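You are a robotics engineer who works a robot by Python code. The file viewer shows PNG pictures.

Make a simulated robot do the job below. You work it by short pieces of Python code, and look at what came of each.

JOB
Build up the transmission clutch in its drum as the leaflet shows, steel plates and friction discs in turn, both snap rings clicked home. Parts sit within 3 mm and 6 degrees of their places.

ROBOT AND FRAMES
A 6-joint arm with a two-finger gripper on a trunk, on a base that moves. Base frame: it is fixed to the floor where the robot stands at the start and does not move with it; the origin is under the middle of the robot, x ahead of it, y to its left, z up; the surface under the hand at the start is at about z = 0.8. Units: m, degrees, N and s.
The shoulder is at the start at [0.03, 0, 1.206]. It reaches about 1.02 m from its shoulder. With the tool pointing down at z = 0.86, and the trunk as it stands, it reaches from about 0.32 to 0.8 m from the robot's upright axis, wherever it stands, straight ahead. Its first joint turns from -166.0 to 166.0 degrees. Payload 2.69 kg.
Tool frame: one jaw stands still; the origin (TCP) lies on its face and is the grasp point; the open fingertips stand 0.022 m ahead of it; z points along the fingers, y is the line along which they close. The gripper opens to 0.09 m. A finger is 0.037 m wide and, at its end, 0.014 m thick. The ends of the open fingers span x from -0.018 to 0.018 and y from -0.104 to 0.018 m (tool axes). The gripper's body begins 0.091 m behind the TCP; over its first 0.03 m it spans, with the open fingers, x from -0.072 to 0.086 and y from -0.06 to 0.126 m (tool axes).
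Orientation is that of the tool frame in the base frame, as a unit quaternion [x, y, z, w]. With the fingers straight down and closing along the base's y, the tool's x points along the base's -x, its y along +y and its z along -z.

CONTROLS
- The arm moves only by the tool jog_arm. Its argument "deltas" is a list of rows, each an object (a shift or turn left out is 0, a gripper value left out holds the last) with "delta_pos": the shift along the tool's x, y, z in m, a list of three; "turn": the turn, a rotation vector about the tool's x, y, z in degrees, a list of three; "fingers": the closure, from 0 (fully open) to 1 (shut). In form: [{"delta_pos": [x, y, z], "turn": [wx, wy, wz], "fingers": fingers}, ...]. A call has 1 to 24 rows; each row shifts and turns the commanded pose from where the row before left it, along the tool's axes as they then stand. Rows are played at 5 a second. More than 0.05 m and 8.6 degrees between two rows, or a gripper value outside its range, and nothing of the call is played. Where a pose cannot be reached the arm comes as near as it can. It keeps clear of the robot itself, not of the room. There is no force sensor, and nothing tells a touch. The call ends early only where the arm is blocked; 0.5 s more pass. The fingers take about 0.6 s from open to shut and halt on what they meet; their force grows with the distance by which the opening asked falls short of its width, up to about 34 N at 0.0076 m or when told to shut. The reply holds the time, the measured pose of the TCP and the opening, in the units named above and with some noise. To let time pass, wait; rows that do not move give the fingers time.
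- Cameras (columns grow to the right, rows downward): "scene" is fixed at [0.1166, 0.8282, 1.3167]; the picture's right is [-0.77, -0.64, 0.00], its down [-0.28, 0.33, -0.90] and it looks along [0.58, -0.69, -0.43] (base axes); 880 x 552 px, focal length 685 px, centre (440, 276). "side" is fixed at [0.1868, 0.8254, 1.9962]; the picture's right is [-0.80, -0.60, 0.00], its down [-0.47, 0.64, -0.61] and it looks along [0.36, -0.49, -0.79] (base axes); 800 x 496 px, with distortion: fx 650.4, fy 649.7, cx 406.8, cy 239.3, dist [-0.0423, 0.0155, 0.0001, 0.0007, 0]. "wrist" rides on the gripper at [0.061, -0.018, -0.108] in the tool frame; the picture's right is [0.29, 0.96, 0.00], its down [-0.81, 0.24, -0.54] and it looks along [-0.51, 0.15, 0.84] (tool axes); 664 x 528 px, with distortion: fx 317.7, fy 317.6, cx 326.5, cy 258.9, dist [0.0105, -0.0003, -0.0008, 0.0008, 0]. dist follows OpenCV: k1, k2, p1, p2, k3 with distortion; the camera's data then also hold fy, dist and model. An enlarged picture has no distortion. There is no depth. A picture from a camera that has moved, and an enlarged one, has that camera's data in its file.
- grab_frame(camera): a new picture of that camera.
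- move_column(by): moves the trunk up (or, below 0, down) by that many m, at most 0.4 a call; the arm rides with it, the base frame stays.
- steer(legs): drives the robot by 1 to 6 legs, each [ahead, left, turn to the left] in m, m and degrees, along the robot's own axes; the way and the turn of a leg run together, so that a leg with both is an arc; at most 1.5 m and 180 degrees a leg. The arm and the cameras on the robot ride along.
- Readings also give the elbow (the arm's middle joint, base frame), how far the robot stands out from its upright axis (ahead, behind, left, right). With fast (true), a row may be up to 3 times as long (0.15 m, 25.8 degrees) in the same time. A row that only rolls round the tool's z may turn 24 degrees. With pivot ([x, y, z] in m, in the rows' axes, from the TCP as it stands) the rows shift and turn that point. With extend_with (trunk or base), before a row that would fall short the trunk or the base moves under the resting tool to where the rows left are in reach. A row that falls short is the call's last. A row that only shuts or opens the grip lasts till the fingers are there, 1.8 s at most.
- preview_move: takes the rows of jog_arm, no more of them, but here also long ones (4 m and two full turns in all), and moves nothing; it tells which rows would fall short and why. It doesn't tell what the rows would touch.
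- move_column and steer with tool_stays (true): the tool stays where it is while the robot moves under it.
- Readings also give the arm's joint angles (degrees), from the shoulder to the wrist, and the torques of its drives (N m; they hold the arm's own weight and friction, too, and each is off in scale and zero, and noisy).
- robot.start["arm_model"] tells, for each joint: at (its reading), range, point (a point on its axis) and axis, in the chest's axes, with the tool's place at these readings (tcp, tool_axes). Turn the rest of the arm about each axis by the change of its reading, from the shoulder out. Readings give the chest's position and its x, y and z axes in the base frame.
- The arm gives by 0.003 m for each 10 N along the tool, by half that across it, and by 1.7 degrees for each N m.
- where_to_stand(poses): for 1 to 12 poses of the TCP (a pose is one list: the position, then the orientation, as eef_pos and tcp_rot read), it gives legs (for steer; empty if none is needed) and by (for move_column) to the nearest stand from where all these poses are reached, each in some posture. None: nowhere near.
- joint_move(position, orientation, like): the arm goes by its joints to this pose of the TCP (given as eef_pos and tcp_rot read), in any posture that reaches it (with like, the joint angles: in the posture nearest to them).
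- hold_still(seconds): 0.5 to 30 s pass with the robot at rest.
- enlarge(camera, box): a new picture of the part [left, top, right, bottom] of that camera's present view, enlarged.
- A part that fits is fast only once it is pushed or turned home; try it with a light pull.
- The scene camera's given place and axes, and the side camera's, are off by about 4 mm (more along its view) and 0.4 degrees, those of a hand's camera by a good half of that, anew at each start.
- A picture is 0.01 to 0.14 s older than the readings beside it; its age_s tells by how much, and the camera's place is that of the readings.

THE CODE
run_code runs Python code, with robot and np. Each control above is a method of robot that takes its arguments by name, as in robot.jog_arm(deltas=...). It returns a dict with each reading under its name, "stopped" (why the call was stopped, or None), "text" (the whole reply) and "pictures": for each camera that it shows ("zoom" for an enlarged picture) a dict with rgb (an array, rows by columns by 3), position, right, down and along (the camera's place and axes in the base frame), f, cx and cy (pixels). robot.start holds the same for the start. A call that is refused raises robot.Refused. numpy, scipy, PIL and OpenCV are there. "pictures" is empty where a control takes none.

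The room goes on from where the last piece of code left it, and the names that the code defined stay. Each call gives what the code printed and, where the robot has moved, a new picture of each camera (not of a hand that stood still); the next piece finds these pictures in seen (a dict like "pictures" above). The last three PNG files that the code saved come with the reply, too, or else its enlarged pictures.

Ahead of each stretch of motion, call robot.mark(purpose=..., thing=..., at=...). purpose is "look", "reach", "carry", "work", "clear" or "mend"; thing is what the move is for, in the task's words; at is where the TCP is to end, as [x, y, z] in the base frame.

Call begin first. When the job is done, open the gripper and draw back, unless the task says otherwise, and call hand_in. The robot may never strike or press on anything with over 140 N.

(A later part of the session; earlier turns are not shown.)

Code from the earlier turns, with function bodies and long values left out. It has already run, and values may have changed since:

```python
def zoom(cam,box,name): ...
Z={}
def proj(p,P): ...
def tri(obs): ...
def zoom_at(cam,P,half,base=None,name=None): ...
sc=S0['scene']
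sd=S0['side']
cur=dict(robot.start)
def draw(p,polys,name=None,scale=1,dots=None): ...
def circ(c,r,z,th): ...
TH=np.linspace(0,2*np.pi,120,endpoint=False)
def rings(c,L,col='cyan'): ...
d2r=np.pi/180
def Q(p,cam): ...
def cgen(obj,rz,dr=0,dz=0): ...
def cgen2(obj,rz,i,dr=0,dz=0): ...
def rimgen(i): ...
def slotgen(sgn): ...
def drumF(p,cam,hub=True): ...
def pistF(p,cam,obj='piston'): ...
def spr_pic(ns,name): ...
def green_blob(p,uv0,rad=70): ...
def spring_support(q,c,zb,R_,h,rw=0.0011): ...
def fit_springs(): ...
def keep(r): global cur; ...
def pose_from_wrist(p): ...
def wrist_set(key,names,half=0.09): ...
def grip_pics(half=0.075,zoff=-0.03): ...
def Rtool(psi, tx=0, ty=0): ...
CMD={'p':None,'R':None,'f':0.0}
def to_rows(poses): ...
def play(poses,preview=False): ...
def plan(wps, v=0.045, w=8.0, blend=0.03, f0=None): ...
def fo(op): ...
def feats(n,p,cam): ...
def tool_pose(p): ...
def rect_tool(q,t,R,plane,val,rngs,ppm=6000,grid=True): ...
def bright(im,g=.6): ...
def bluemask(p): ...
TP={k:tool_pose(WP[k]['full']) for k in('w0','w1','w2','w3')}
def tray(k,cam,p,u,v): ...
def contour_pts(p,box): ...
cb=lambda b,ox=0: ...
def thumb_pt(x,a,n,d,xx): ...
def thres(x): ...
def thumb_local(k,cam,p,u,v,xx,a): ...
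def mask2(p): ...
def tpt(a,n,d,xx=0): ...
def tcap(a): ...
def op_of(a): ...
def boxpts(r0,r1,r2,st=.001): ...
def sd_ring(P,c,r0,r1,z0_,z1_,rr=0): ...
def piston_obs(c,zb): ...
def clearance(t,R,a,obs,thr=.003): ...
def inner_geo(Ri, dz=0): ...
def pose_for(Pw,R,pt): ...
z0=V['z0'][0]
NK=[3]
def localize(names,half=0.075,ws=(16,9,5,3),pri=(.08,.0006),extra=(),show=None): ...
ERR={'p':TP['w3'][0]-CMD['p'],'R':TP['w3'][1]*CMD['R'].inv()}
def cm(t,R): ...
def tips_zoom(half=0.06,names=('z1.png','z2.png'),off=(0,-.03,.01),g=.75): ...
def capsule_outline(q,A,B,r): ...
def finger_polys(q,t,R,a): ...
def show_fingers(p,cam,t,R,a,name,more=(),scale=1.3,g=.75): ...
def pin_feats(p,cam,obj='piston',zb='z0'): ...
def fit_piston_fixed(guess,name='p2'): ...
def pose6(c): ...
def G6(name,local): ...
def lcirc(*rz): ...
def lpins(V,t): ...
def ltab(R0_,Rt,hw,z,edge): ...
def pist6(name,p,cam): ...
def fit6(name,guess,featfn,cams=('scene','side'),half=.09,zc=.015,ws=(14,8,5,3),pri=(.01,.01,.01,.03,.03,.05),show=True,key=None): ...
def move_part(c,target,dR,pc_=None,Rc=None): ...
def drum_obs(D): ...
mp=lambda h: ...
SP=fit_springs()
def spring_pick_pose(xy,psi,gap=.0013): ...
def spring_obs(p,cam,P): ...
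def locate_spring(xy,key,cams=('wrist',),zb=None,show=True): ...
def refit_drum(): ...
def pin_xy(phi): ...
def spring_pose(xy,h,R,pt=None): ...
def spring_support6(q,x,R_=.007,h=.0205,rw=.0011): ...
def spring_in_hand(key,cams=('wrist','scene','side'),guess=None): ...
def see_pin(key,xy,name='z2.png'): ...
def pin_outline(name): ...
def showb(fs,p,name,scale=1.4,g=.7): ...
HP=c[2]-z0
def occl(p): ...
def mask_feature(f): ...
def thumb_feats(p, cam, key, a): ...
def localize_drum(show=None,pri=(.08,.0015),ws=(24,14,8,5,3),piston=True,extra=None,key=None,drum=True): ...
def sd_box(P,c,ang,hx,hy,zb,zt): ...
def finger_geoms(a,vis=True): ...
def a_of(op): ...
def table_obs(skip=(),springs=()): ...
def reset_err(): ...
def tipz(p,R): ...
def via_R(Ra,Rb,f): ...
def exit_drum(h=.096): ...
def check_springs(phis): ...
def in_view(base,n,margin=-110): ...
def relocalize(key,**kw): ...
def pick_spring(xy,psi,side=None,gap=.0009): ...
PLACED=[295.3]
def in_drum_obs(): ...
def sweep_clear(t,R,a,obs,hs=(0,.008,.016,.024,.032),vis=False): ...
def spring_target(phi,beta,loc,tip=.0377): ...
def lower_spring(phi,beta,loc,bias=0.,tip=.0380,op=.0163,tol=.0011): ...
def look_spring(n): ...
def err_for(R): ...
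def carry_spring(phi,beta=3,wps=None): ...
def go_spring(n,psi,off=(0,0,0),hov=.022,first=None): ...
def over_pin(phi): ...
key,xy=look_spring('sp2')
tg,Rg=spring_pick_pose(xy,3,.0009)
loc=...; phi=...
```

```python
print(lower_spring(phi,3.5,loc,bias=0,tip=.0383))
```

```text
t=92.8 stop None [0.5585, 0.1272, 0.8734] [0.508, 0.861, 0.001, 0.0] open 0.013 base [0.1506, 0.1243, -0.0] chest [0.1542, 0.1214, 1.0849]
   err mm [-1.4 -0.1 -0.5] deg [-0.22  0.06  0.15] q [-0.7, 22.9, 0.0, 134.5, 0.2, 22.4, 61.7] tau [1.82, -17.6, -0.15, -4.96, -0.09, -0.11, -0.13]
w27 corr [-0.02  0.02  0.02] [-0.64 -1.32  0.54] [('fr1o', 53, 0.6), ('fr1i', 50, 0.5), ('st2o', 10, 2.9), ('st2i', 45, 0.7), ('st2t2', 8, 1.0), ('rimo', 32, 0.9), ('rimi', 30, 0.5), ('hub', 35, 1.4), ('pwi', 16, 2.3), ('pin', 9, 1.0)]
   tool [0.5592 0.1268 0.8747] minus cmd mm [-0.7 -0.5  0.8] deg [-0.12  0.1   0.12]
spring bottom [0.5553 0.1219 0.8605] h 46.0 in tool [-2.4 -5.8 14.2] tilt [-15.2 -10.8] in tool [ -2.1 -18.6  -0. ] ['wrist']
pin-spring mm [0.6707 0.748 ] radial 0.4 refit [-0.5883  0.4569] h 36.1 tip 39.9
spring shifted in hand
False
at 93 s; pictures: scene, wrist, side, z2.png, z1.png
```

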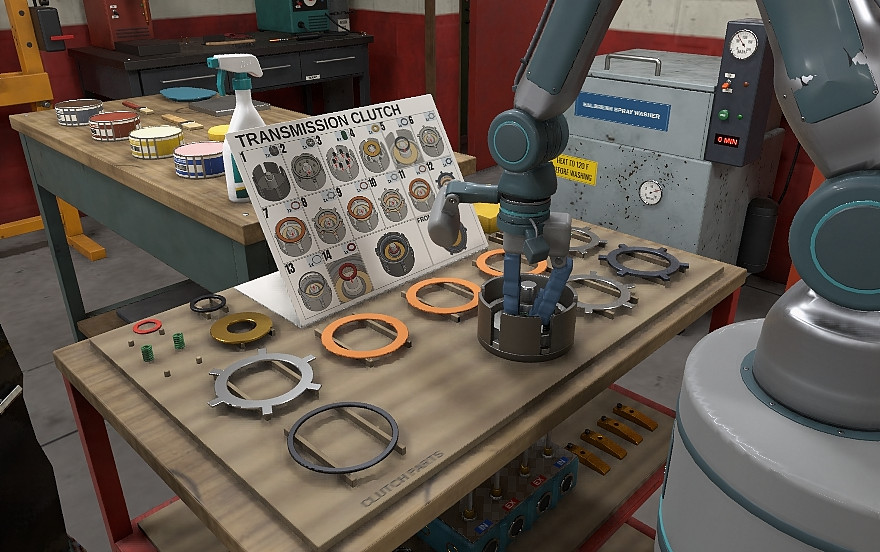

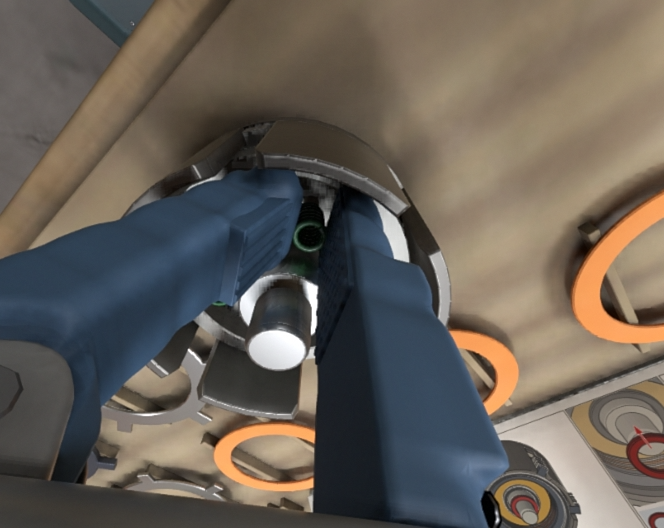

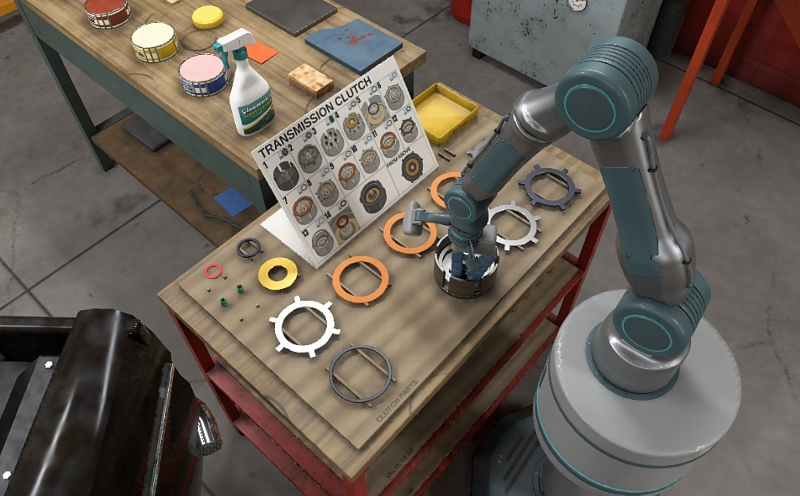

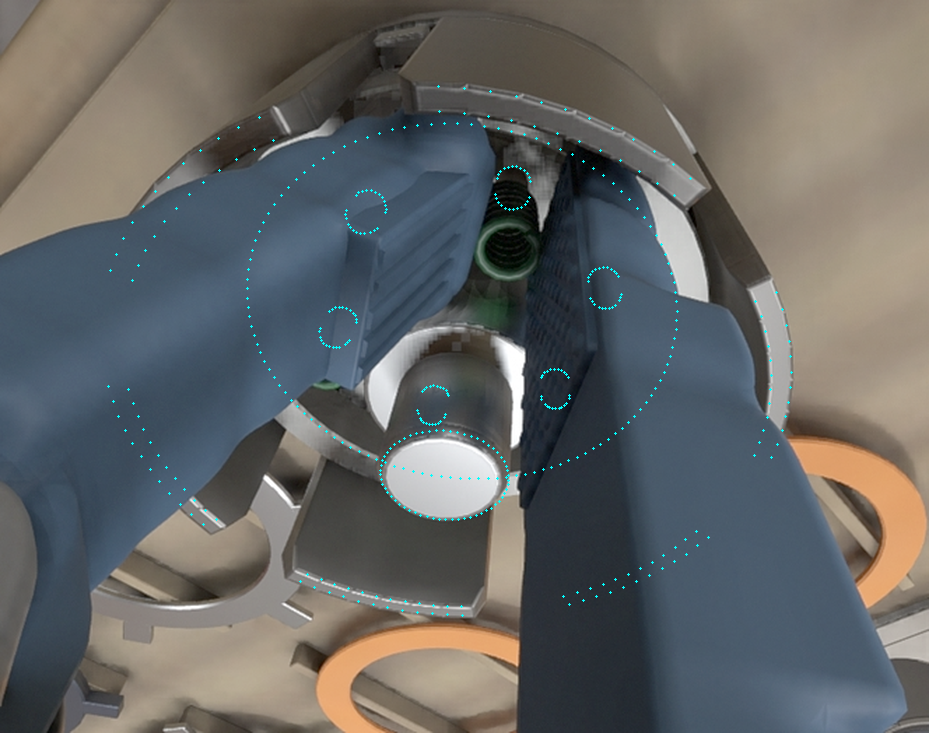

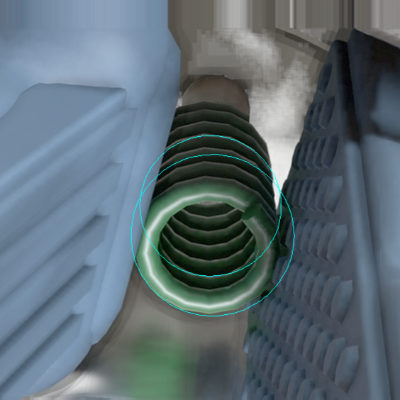

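```python
def finish_spring(phi,loc,key,tip=.0380,op=.0163,tol=.0010):
    pxy=pin_xy(phi); t,R=TP[key]
    for it in range(2):
        xs=t+R.apply(loc); e=pxy-xs[:2]; dz=tip-tipz(t,R); print('pin-spring mm',e*1000,'h %.1f tip %.1f'%((xs[2]-z0)*1000,tipz(t,R)*1000))
        if np.linalg.norm(e)<tol+it*.0002 and dz>-.0013: break
        if it==1 or np.linalg.norm(e)>.003 or dz<-.003: return False
        p1=CMD['p']+np.r_[e*.8,min(dz,0)]; r=play([(p1,CMD['R'],None),(p1,CMD['R'],None)]); key,t,R=localize_drum(show='z2.png')
    robot.mark(purpose='clear',thing='spring',at=[float(v) for v in CMD['p']+[0,0,.06]])
    r=play([(CMD['p'],CMD['R'],fo(op))])
    w=robot.grab_frame(camera='wrist')['pictures']['wrist']; w['pk']=key; p=zoom_at('wrist',np.r_[pxy,z0+.035],.025,base=w); p['pk']=key; q=dict(Q(p,'wrist')); q['rgb']=bright(p['rgb'])
    draw(q,rings(pxy,[(.007,z0+HP+.011),(.007,z0+HP+.0295)]),'z1.png'); PLACED.append(phi); return True
def lower_spring(phi,beta,loc,bias=0.,tip=.0380):
    rad=np.array([np.cos(phi*d2r),np.sin(phi*d2r),0])
    tg,Rg=spring_target(phi,beta,loc,tip); p1,R1=cm(tg+bias*rad,Rg); H=CMD['p'][2]-p1[2]
    r=play([(p1+[0,0,H-.001],R1,None),(p1+[0,0,H*.72],R1,None),(p1+[0,0,H*.4],R1,None),(p1+[0,0,H*.12],R1,None),(p1,R1,None)])
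    key,t,R=localize_drum(show='z2.png'); return finish_spring(phi,loc,key)
print(finish_spring(phi,loc,'w27'))
```

```text
pin-spring mm [0.6707 0.748 ] h 36.1 tip 39.9
t=93.3 stop None [0.5595, 0.1278, 0.8726] [0.508, 0.861, 0.0, -0.001] open 0.013 base [0.1506, 0.1243, -0.0] chest [0.1542, 0.1214, 1.0848]
   err mm [-1.  -0.1  0.6] deg [-0.26  0.22  0.15] q [-0.8, 23.3, 0.0, 134.4, 0.2, 22.3, 61.8] tau [1.67, -17.95, 0.01, -4.77, -0.14, 0.04, -0.08]
w28 corr [-0.01  0.01  0.01] [-0.59 -0.14 -0.77] [('fr1o', 53, 0.5), ('fr1i', 50, 0.5), ('st2i', 45, 0.3), ('st2t2', 8, 1.4), ('rimo', 31, 0.6), ('rimi', 29, 0.2), ('hub', 35, 1.4), ('pwi', 17, 2.8), ('pin', 7, 0.6)]
   tool [0.5604 0.1277 0.8728] minus cmd mm [-0.  -0.2  0.8] deg [-0.18  0.09  0.06]
pin-spring mm [-0.5403 -0.1934] h 34.2 tip 38.0
t=94.0 stop None [0.5598, 0.1268, 0.8724] [0.508, 0.861, 0.0, -0.001] open 0.0167 base [0.1506, 0.1243, -0.0] chest [0.1542, 0.1214, 1.0849]
   err mm [-0.7 -1.1  0.4] deg [-0.26  0.22  0.15] q [-0.7, 23.3, 0.0, 134.3, 0.2, 22.3, 61.7] tau [1.85, -18.58, -0.05, -4.22, -0.16, -0.03, -0.05]
True
at 94 s; pictures: scene, wrist, side, z2.png, z1.png
```

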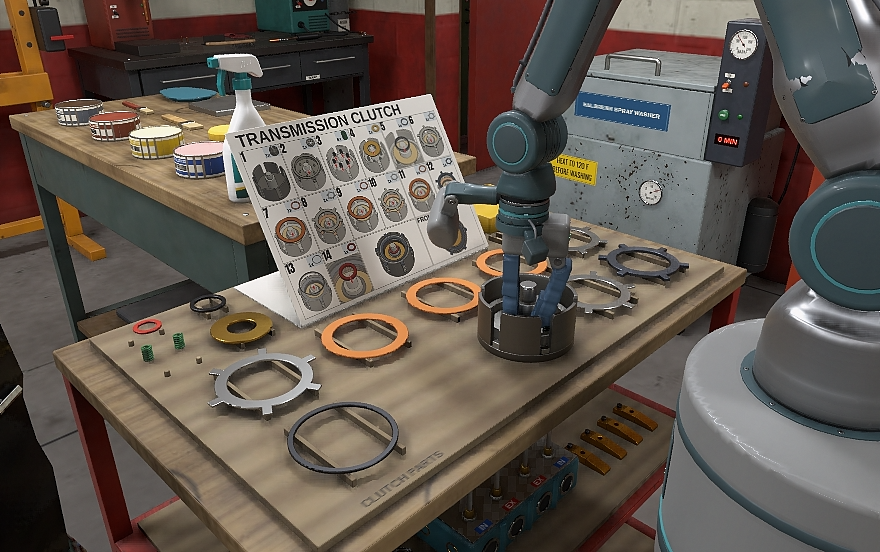

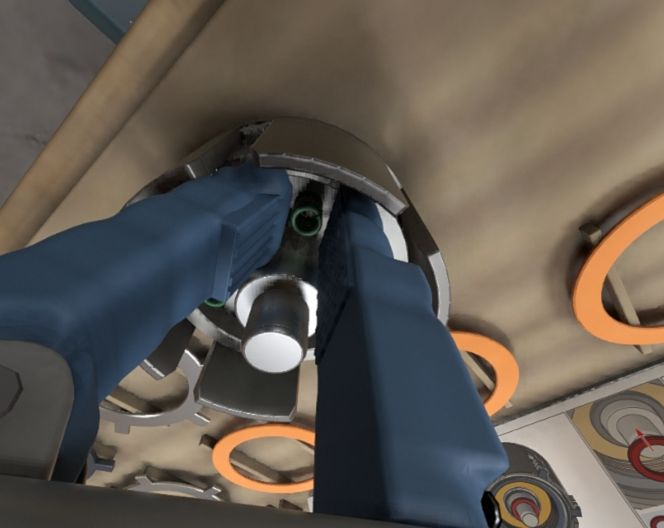

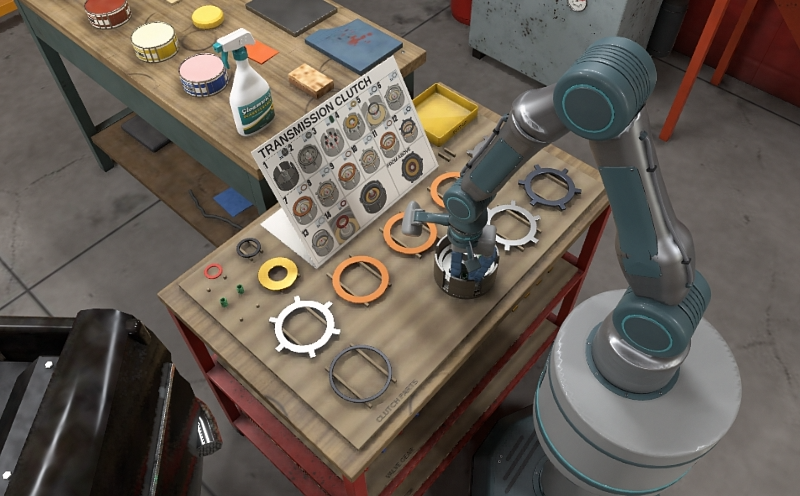

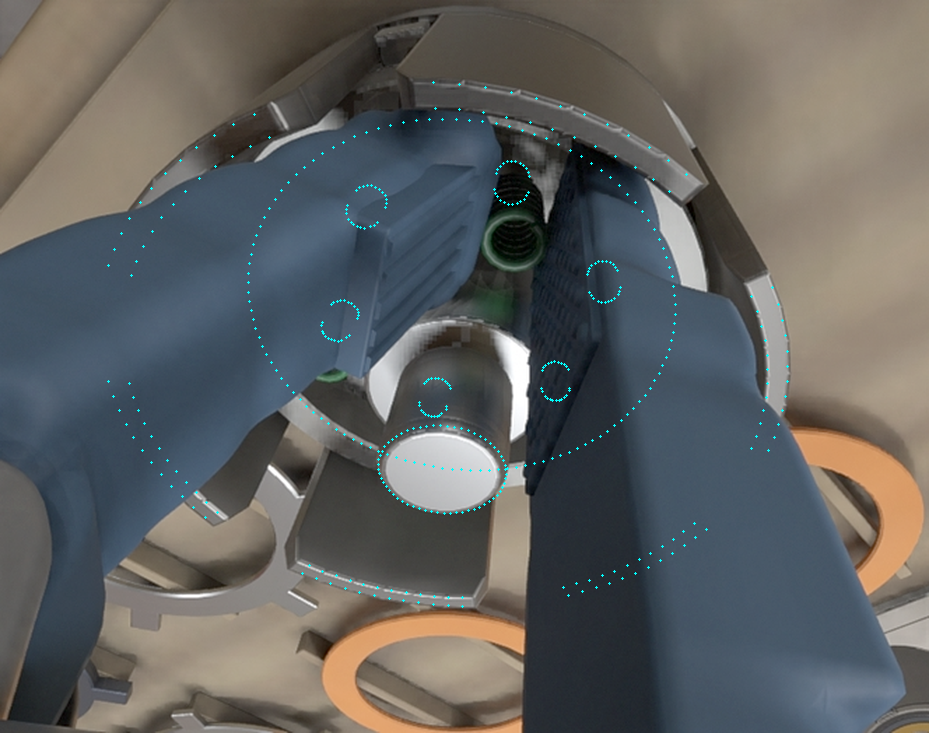

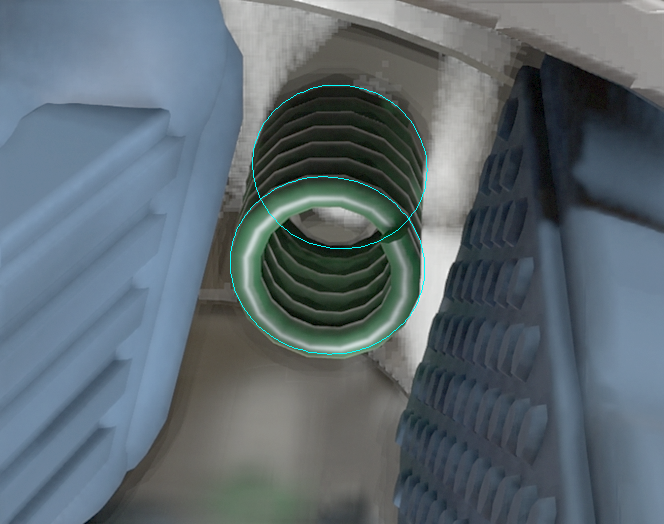

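```python
r=play(plan(exit_drum(.10)))
b0=np.array(cur['robot x, y, heading']); p_before=CMD['p'].copy()
robot.mark(purpose='reach',thing='spring',at=[0.939,0.466,0.839])
r=keep(robot.steer(legs=[[0.034,0.226,0]])); print(r['text'])
b1=np.array(cur['robot x, y, heading']); CMD['p']=p_before+np.r_[(b1-b0)[:2],0]
NK[0]+=1; key='w%d'%NK[0]; wrist_set(key,[]); t,R=relocalize(key); print((ERR['R'].as_rotvec()/d2r))
LF=[tri([(Q(Z['lf_s'],'scene'),*a),(Q(Z['lf_d'],'side'),*b)]) for a,b in []]
Z['lf_s']=zoom('scene',[190,100,337,192],'z1.png'); Z['lf_d']=zoom('side',[215,115,348,198],'z2.png'); Z['wr']=zoom_at('side',t+[0,0,.2],.17,name='z3.png')
```

```text
t=95.2 stop None [0.5594, 0.1256, 0.9339] [0.508, 0.861, 0.0, -0.001] open 0.0167 base [0.1506, 0.1243, -0.0] chest [0.1538, 0.1214, 1.0849]
   err mm [-1.1 -2.3 -0.9] deg [-0.26  0.22  0.15] q [-0.5, 14.7, 0.0, 132.7, 0.1, 32.4, 61.6] tau [2.2, -16.03, -0.22, -6.22, -0.12, 0.0, -0.16]
t=96.9 stop None [0.5944, 0.3439, 0.9354] [0.51, 0.86, 0.001, 0.0] open 0.0167 base [0.1839, 0.3452, -0.1] chest [0.189, 0.341, 1.0856]
clock: 96.9
eef_pos: [0.5944, 0.3439, 0.9354]
tcp_rot: [0.51, 0.86, 0.001, 0.0]
opening: 0.0167
joint angles: [-0.4, 14.7, 0.0, 132.7, 0.1, 32.5, 61.6]
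joint torques: [0.84, -15.69, -0.21, -6.3, -0.05, -0.11, -0.11]
elbow: [0.3585, 0.3433, 1.469]
trunk travel left (down, up): [-0.155, 0.385]
robot x, y, heading: [0.1839, 0.3452, -0.1]
stands out: [0.561, 0.27, 0.27, 0.27]
chest position: [0.189, 0.341, 1.0856]
chest axes: [[1.0, -0.0026, -0.0021], [0.0027, 1.0, 0.001], [0.0021, -0.001, 1.0]]
w29 corr [ 0.03 -0.01 -0.01] [-1.07  0.36 -0.94] [('st1o', 107, 0.1), ('st1i', 112, 0.0), ('st1t0', 24, 0.6), ('st1t1', 23, 0.3), ('st1t2', 24, 0.5), ('snapBo', 81, 0.2), ('snapBi', 85, 0.5)]
minus cmd [ 1.6082 -5.4774  0.1983]
[-0.1013  0.1859 -0.1773]
at 97 s; pictures: scene, wrist, side, z1.png, z2.png, z3.png
```

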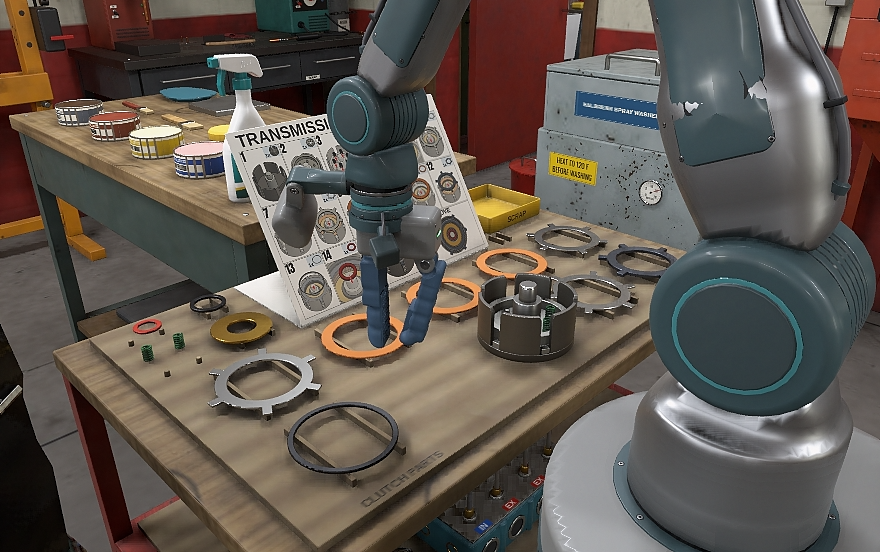

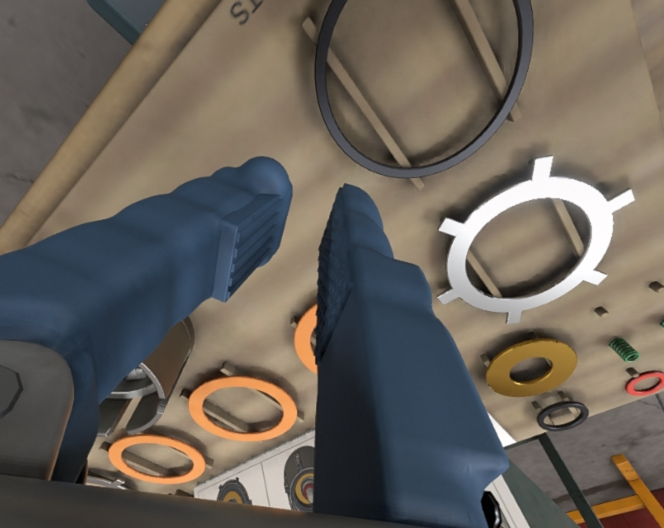

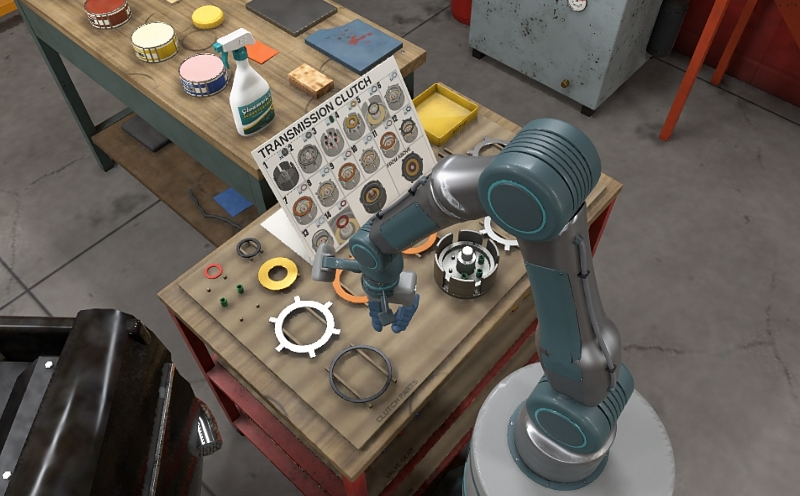

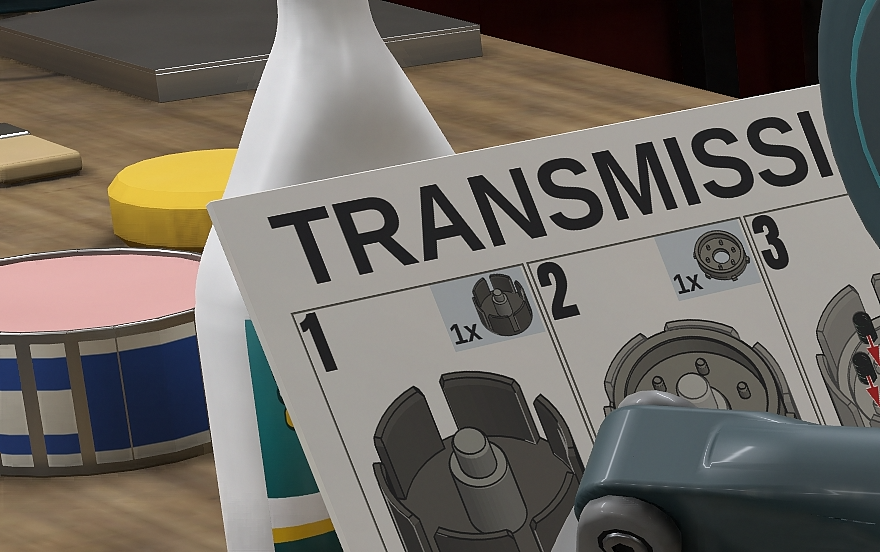

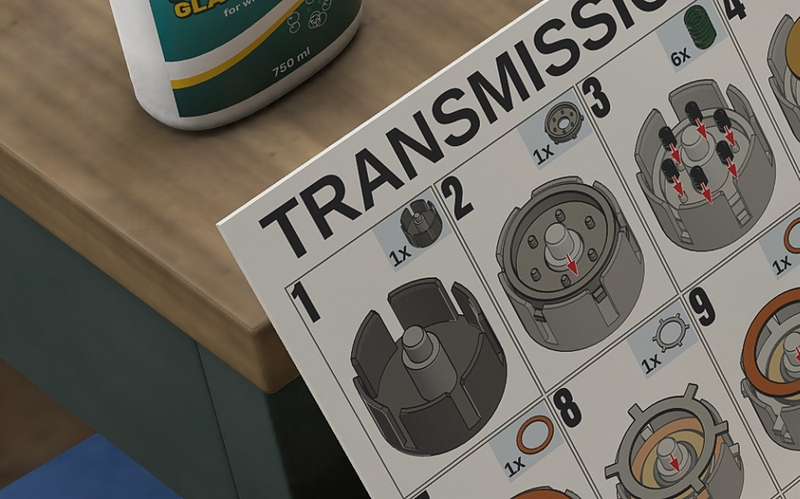

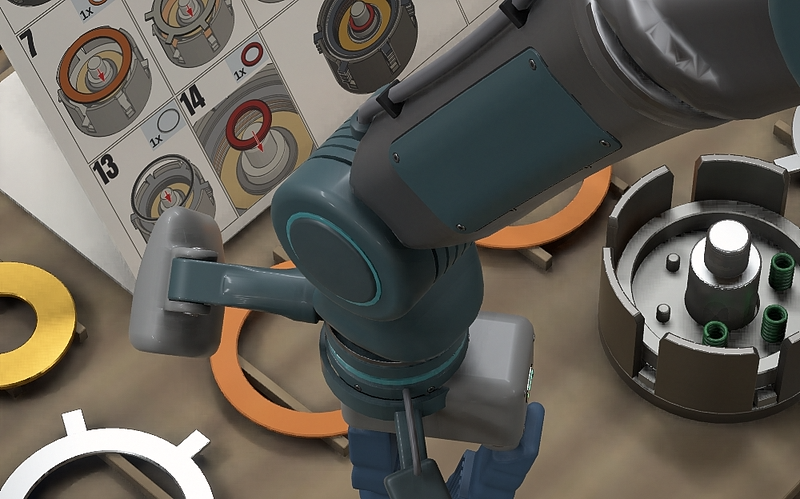

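```python
err_for(R); CMD['p']=t-ERR['p']
LTL,e=tri([(Q(Z['lf_s'],'scene'),209,205),(Q(Z['lf_d'],'side'),217,224)]); print('top left',LTL,e)
LBL,e=tri([(Q(Z['mid'],'scene'),406,149),(Q(Z['sA'],'side'),419,98)]); print('bottom left',LBL,e)
LBR,e=tri([(Q(sc,'scene'),489,246),(Q(sd,'side'),438,167)]); print('bottom right',LBR,e)
ws_=zoom_at('scene',t+[0,0,.2],.13); 
cap,e=tri([(Q(seen['scene'],'scene'),350.5,120),(Q(Z['wr'],'side'),331,258)]); print('cap',cap-t,e)
def body_geoms(az):
    g={}
    g['palm']=boxpts((-.026,.026),(-.062,.026),(-.135,-.088),.006)
    g['motor']=boxpts((-.058,-.02),(-.022,.018),(-.135,-.09),.006)
    g['gray']=boxpts((-.072,.005),(.07,.128),(-.165,-.089),.006)
    g['grayarm']=boxpts((-.045,.0),(.03,.10),(-.19,-.15),.006)
    g['wcam']=boxpts((.03,.088),(-.04,.004),(-.145,-.095),.006)
    g['neck']=np.vstack([circ((0,0),.046,z,TH[::4]) for z in np.linspace(-.21,-.125,10)])
    return g
def arm_pts(t,R):
    w=t+R.apply([0,0,-.238]); sh=np.array(cur['chest position'])+[.0278,0,0]; d=(w-sh)*[1,1,0]; d/=np.linalg.norm(d); ax=np.array([-d[1],d[0],0]); up=np.array([0,0,1.])
    hous=np.vstack([w+s*ax+.046*(np.cos(TH[::4])[:,None]*d+np.sin(TH[::4])[:,None]*up) for s in np.linspace(-.052,.052,9)])
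    D_=np.linalg.norm(w-sh); l1,l2=.4076,.3765; ca=np.clip((l1*l1+D_*D_-l2*l2)/(2*l1*D_),-1,1); u=(w-sh)/D_; nn=np.cross(u,ax); nn*=np.sign(nn[2]); el=sh+l1*(ca*u+np.sqrt(1-ca*ca)*nn)
    f=(el-w)/np.linalg.norm(el-w); n2=np.cross(f,ax)
    fore=np.vstack([w+s*f+.055*(np.cos(TH[::4])[:,None]*ax+np.sin(TH[::4])[:,None]*n2) for s in np.linspace(.05,.37,17)])
    return {'housing':hous,'forearm':fore},D_
def leaflet_sd(P):
    e1=LBR-LBL; L1=np.linalg.norm(e1); e1=e1/L1; e2=LTL-LBL; e2-=e1*(e2@e1); L2=np.linalg.norm(e2); e2/=L2; e3=np.cross(e1,e2); d=P-LBL
    q=np.c_[np.abs(d@e1-L1/2)-L1/2,np.abs(d@e2-L2/2)-L2/2,np.abs(d@e3)-.002]; return np.linalg.norm(np.maximum(q,0),axis=1)+np.minimum(q.max(1),0)
def leaflet_clear(t,R,a=0):
    G={k:t+R.apply(v) for k,v in body_geoms(0).items()}; A,D_=arm_pts(t,R); G.update(A)
    G['fingers']=t+R.apply(np.vstack([P[::7] for P,_ in finger_geoms(a).values()]))
    o={k:round(float(leaflet_sd(P).min())*1000) for k,P in G.items()}; k=min(o,key=o.get); return o[k],k,round(float(D_),3)
def path_clear(pl,a=0): return min(leaflet_clear(p+ERR['p'],R_,a)[:2] for p,R_,_ in pl), max(leaflet_clear(p+ERR['p'],R_,a)[2] for p,R_,_ in pl)
G={k:t+R.apply(v) for k,v in body_geoms(0).items()}; G.update(arm_pts(t,R)[0])
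q=Q(Z['wr'],'side'); draw(q,[],'z1.png',dots=[(proj(q,P[::3]),'cyan') for P in G.values()]); q=Q(ws_,'scene'); draw(q,[],'z2.png',dots=[(proj(q,P[::3]),'cyan') for P in G.values()])
for n in('sp4','sp5'):
    print(n,[(psi,leaflet_clear(*spring_pick_pose(SP[n],psi))) for psi in(-40,-20,0,10,20)])
```

```text
top left [0.987  0.2661 1.0776] [0.21, 0.21]
bottom left [0.8402 0.2755 0.815 ] [1.2, 1.2]
bottom right [ 0.7986 -0.1328  0.8227] [1.24, 1.24]
cap [0.0029 0.0368 0.2372] [0.29, 0.29]
sp4 [(-40, (69, 'gray', 0.732)), (-20, (109, 'gray', 0.734)), (0, (139, 'motor', 0.734)), (10, (138, 'motor', 0.734)), (20, (139, 'motor', 0.733))]
sp5 [(-40, (33, 'gray', 0.723)), (-20, (66, 'gray', 0.724)), (0, (94, 'motor', 0.724)), (10, (93, 'motor', 0.724)), (20, (94, 'motor', 0.723))]
at 97 s; pictures: z1.png, z2.png
```

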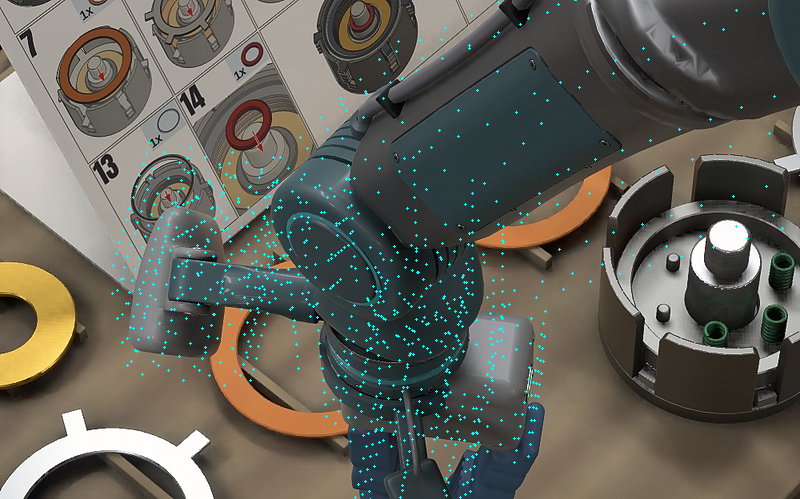

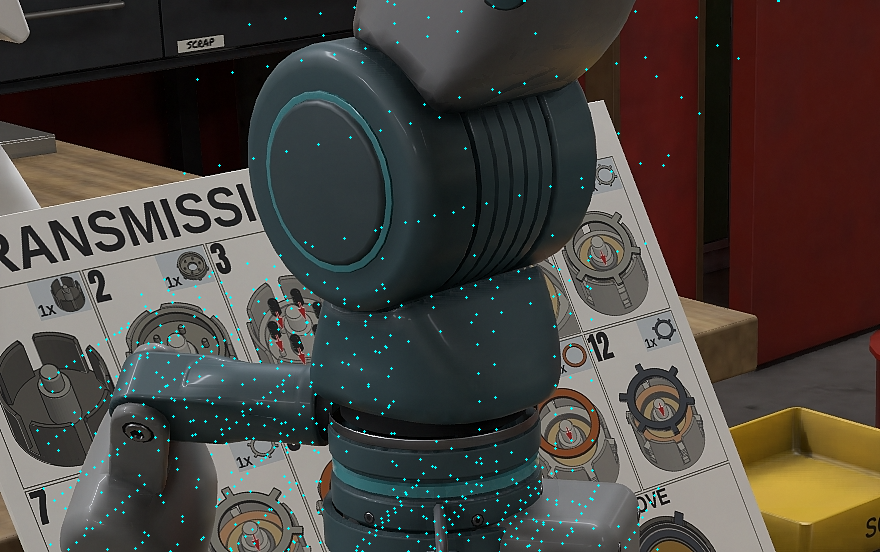

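```python
def run_checked(w,a=0,minclear=12):
    pl=plan(w); pc=path_clear(pl,a); print('leaflet',pc); out=play(pl,True)
    if 'every row' in out and pc[0][0]>=minclear: return play(pl)
    print('NOT PLAYED'); return None
SPT=np.array([-.0020,-.0060,.0243])
tg,Rg=spring_pick_pose(SP['sp4'],0); err_for(Rg); ERR['p'][2]=-.0004; ph,Rh=cm(tg+[0,0,.022],Rg)
robot.mark(purpose='reach',thing='spring',at=[float(v) for v in tg])
r=run_checked([(ph+[-.03,-.005,.04],Rh,fo(.024)),(ph+[0,0,.012],Rh,None,.025),(ph,Rh,None,.012)])
key,xy=look_spring('sp4'); check_springs(PLACED)
tg,Rg=spring_pick_pose(xy,0,.0009); print(clearance(tg,Rg,a_of(.024),table_obs(springs=['sp5']),.012))
```

```text
leaflet ((103, 'gray'), 0.734)
12 rows: every row is in reach
t=99.8 stop None [0.9406, 0.4685, 0.8595] [0.707, 0.707, -0.003, -0.001] open 0.0234 base [0.1838, 0.3449, -0.1] chest [0.1911, 0.3433, 1.085]
   err mm [-0.3  0.2 -1.7] deg [-0.26  0.47 -0.1 ] q [-10.1, 63.0, 0.0, 53.7, -0.1, 63.4, 100.0] tau [1.79, -35.54, 0.14, -8.46, -0.11, -0.12, -0.09]
w30 corr [0.01 0.02 0.01] [-1.27  1.42 -0.25] [('st1o', 6, 2.3), ('goldo', 88, 0.4), ('goldi', 120, 0.3)]
minus cmd [-1.8939  0.6646 -0.0566]
spring ('wrist',) [0.9316 0.4664 0.007  0.0205] rms mm 0.16
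vs map [-0.7996  0.2622]
{'tbody-pegs': 11.9}
at 100 s; pictures: scene, wrist, side, z3.png, z1.png, z2.png
```

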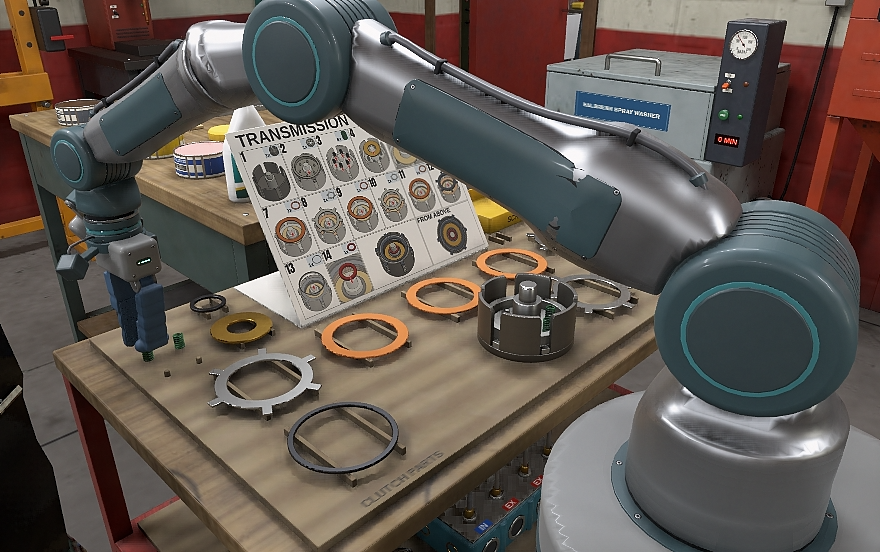

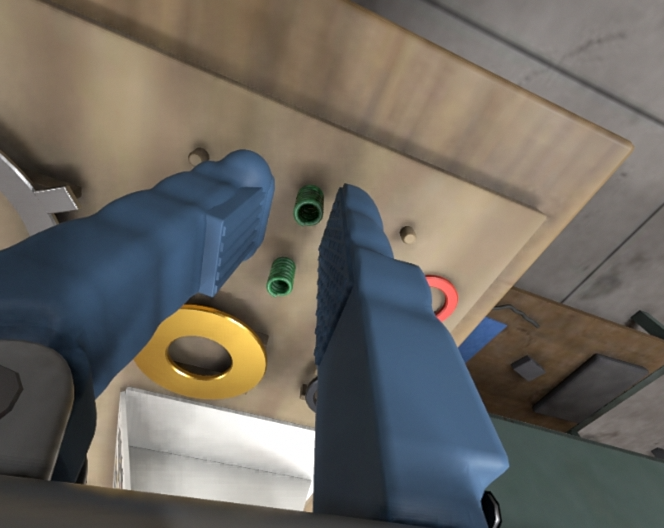

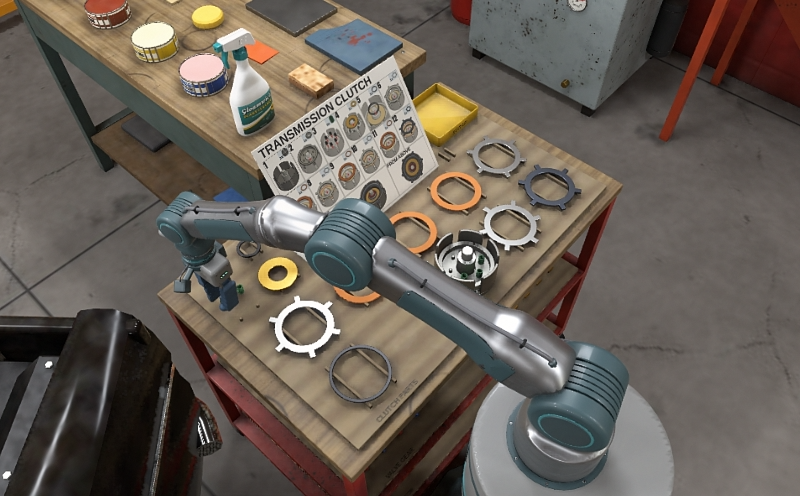

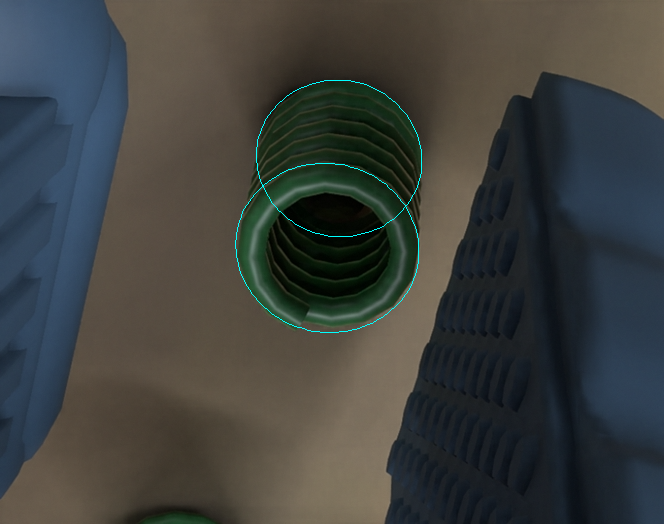

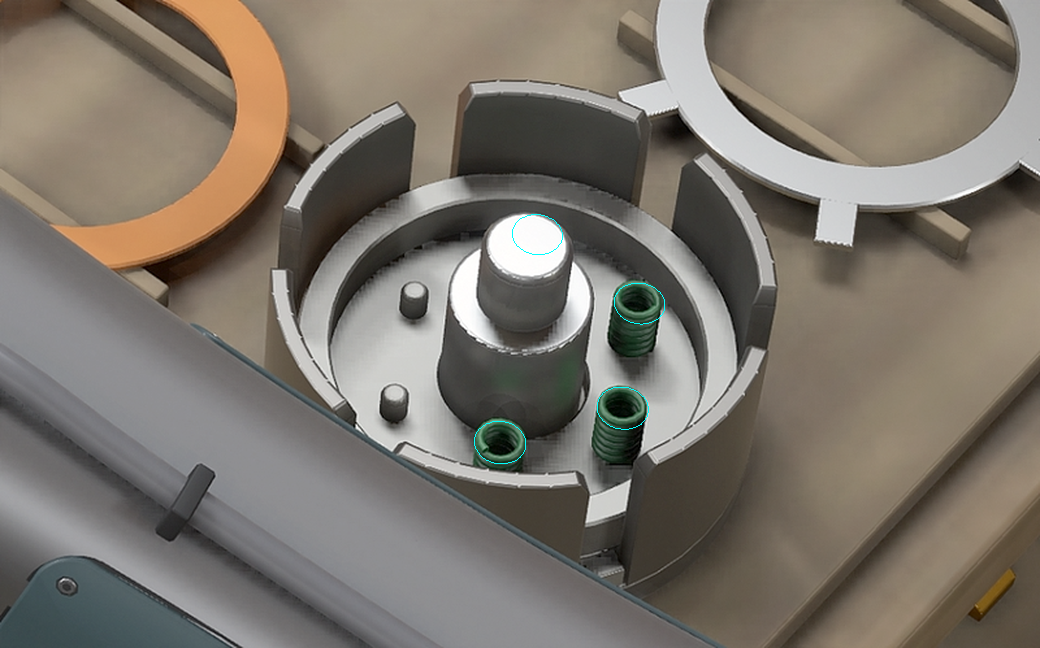

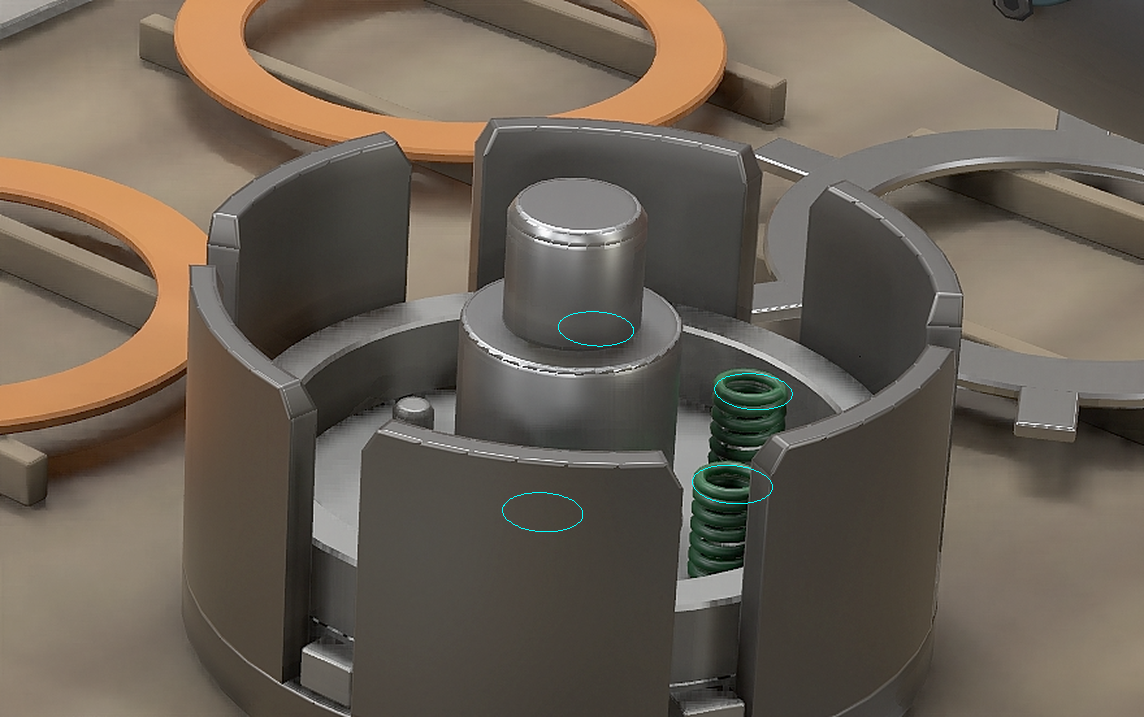

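```python
def carry_spring_far(phi,beta=3.5):
    Rg=Rtool(phi+beta-90); err_for(Rg); pxy=pin_xy(phi)
    ph,Rh=cm(spring_pose(pxy,.068,Rg),Rg); p1=CMD['p'].copy(); Ra=CMD['R']
    robot.mark(purpose='carry',thing='spring',at=[float(v) for v in spring_pose(pxy,.0335,Rg)])
    mid=np.array([.76,.37,p1[2]+.085]); dirv=(ph-mid)*[1,1,0]; dirv/=np.linalg.norm(dirv)
    return run_checked([(p1+[0,0,.012],Ra,None,.008),(p1+[0,0,.034],Ra,None,.025),(mid,via_R(Ra,Rh,.3),None),(ph-.035*dirv+[0,0,.032],Rh,None),(ph+[0,0,.02],Rh,None,.025),(ph,Rh,None,.014)])
if pick_spring(xy,0,gap=.0007):
    phi=55.3; r=carry_spring_far(phi); loc=over_pin(phi)
```

```text
corr mm [ -0.7  -0.5 -22.3]
t=101.6 stop None [0.9388, 0.4685, 0.8374] [0.708, 0.706, -0.002, 0.002] open 0.0124 base [0.1838, 0.3448, -0.1] chest [0.1911, 0.3433, 1.0849]
   err mm [-1.4  0.7 -1.5] deg [-0.48  0.42 -0.24] q [-10.1, 64.3, 0.0, 54.7, -0.4, 60.7, 100.2] tau [1.75, -35.66, -0.23, -9.73, -0.34, -0.55, -0.03]
leaflet ((48, 'gray'), 0.729)
17 rows: every row is in reach
t=106.1 stop None [0.5967, 0.1209, 0.9072] [0.872, 0.49, 0.001, 0.001] open 0.0124 base [0.1838, 0.3448, -0.1] chest [0.1883, 0.3416, 1.0846]
   err mm [-1.4  3.3  0.8] deg [-0.14 -0.01 -0.23] q [30.2, 24.0, 0.0, 123.2, 0.2, 32.4, 90.8] tau [1.8, -20.17, -0.04, -6.15, -0.04, -0.01, -0.11]
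w31 corr [ 0.01  0.03 -0.  ] [-1.44  0.75 -0.28] [('fr2o', 107, 0.3), ('fr2i', 120, 0.4), ('fr3o', 86, 0.3), ('fr3i', 98, 0.5), ('rimo', 28, 0.7), ('rimi', 37, 0.3), ('hub', 37, 2.3), ('pwi', 26, 1.2), ('pin', 26, 0.6)]
   tool [0.5967 0.1206 0.9075] minus cmd mm [-1.5  3.   1.1] deg [-0.11 -0.07 -0.23]
skip scene
skip side
spring bottom [0.591  0.1217 0.883 ] h 68.5 in tool [-2.  -5.5 24.4] tilt [ 1.3 -1.5] in tool [-0.6  1.9  0. ] ['wrist']
spring-pin mm [0.383  2.2356]
0 {'fpad-hub': 0.9, 'fpad-pwall': 0.6, 'fbody-wall': 2.7, 'fbody-hub': 1.5, 'ttip-hub': 1.8, 'tbody-wall': 0.1} | open {'fpad-hub': 0.9, 'fpad-pwall': 0.6, 'fbody-wall': 2.7, 'fbody-hub': 1.5, 'tbody-wall': -1.4}
2 {'fpad-hub': 1.3, 'fpad-pwall': 0.6, 'fbody-wall': 2.2, 'fbody-hub': 2.0, 'ttip-hub': 1.3, 'tbody-wall': 0.7} | open {'fpad-hub': 1.3, 'fpad-pwall': 0.6, 'fbody-wall': 2.2, 'fbody-hub': 2.0, 'ttip-hub': 2.9, 'tbody-wall': -0.6}
4 {'fpad-hub': 1.8, 'fpad-pwall': 0.6, 'fbody-wall': 1.7, 'fbody-hub': 2.5, 'ttip-hub': 0.7, 'tbody-wall': 1.4} | open {'fpad-hub': 1.8, 'fpad-pwall': 0.6, 'fbody-wall': 1.7, 'fbody-hub': 2.5, 'ttip-hub': 2.2, 'tbody-wall': 0.1}
6 {'fpad-hub': 2.2, 'fpad-pwall': 0.6, 'fbody-wall': 1.3, 'ttip-hub': 0.2, 'tbody-wall': 2.2} | open {'fpad-hub': 2.2, 'fpad-pwall': 0.6, 'fbody-wall': 1.3, 'ttip-hub': 1.6, 'tbody-wall': 0.7}
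at 106 s; pictures: scene, wrist, side, z2.png, z1.png
```

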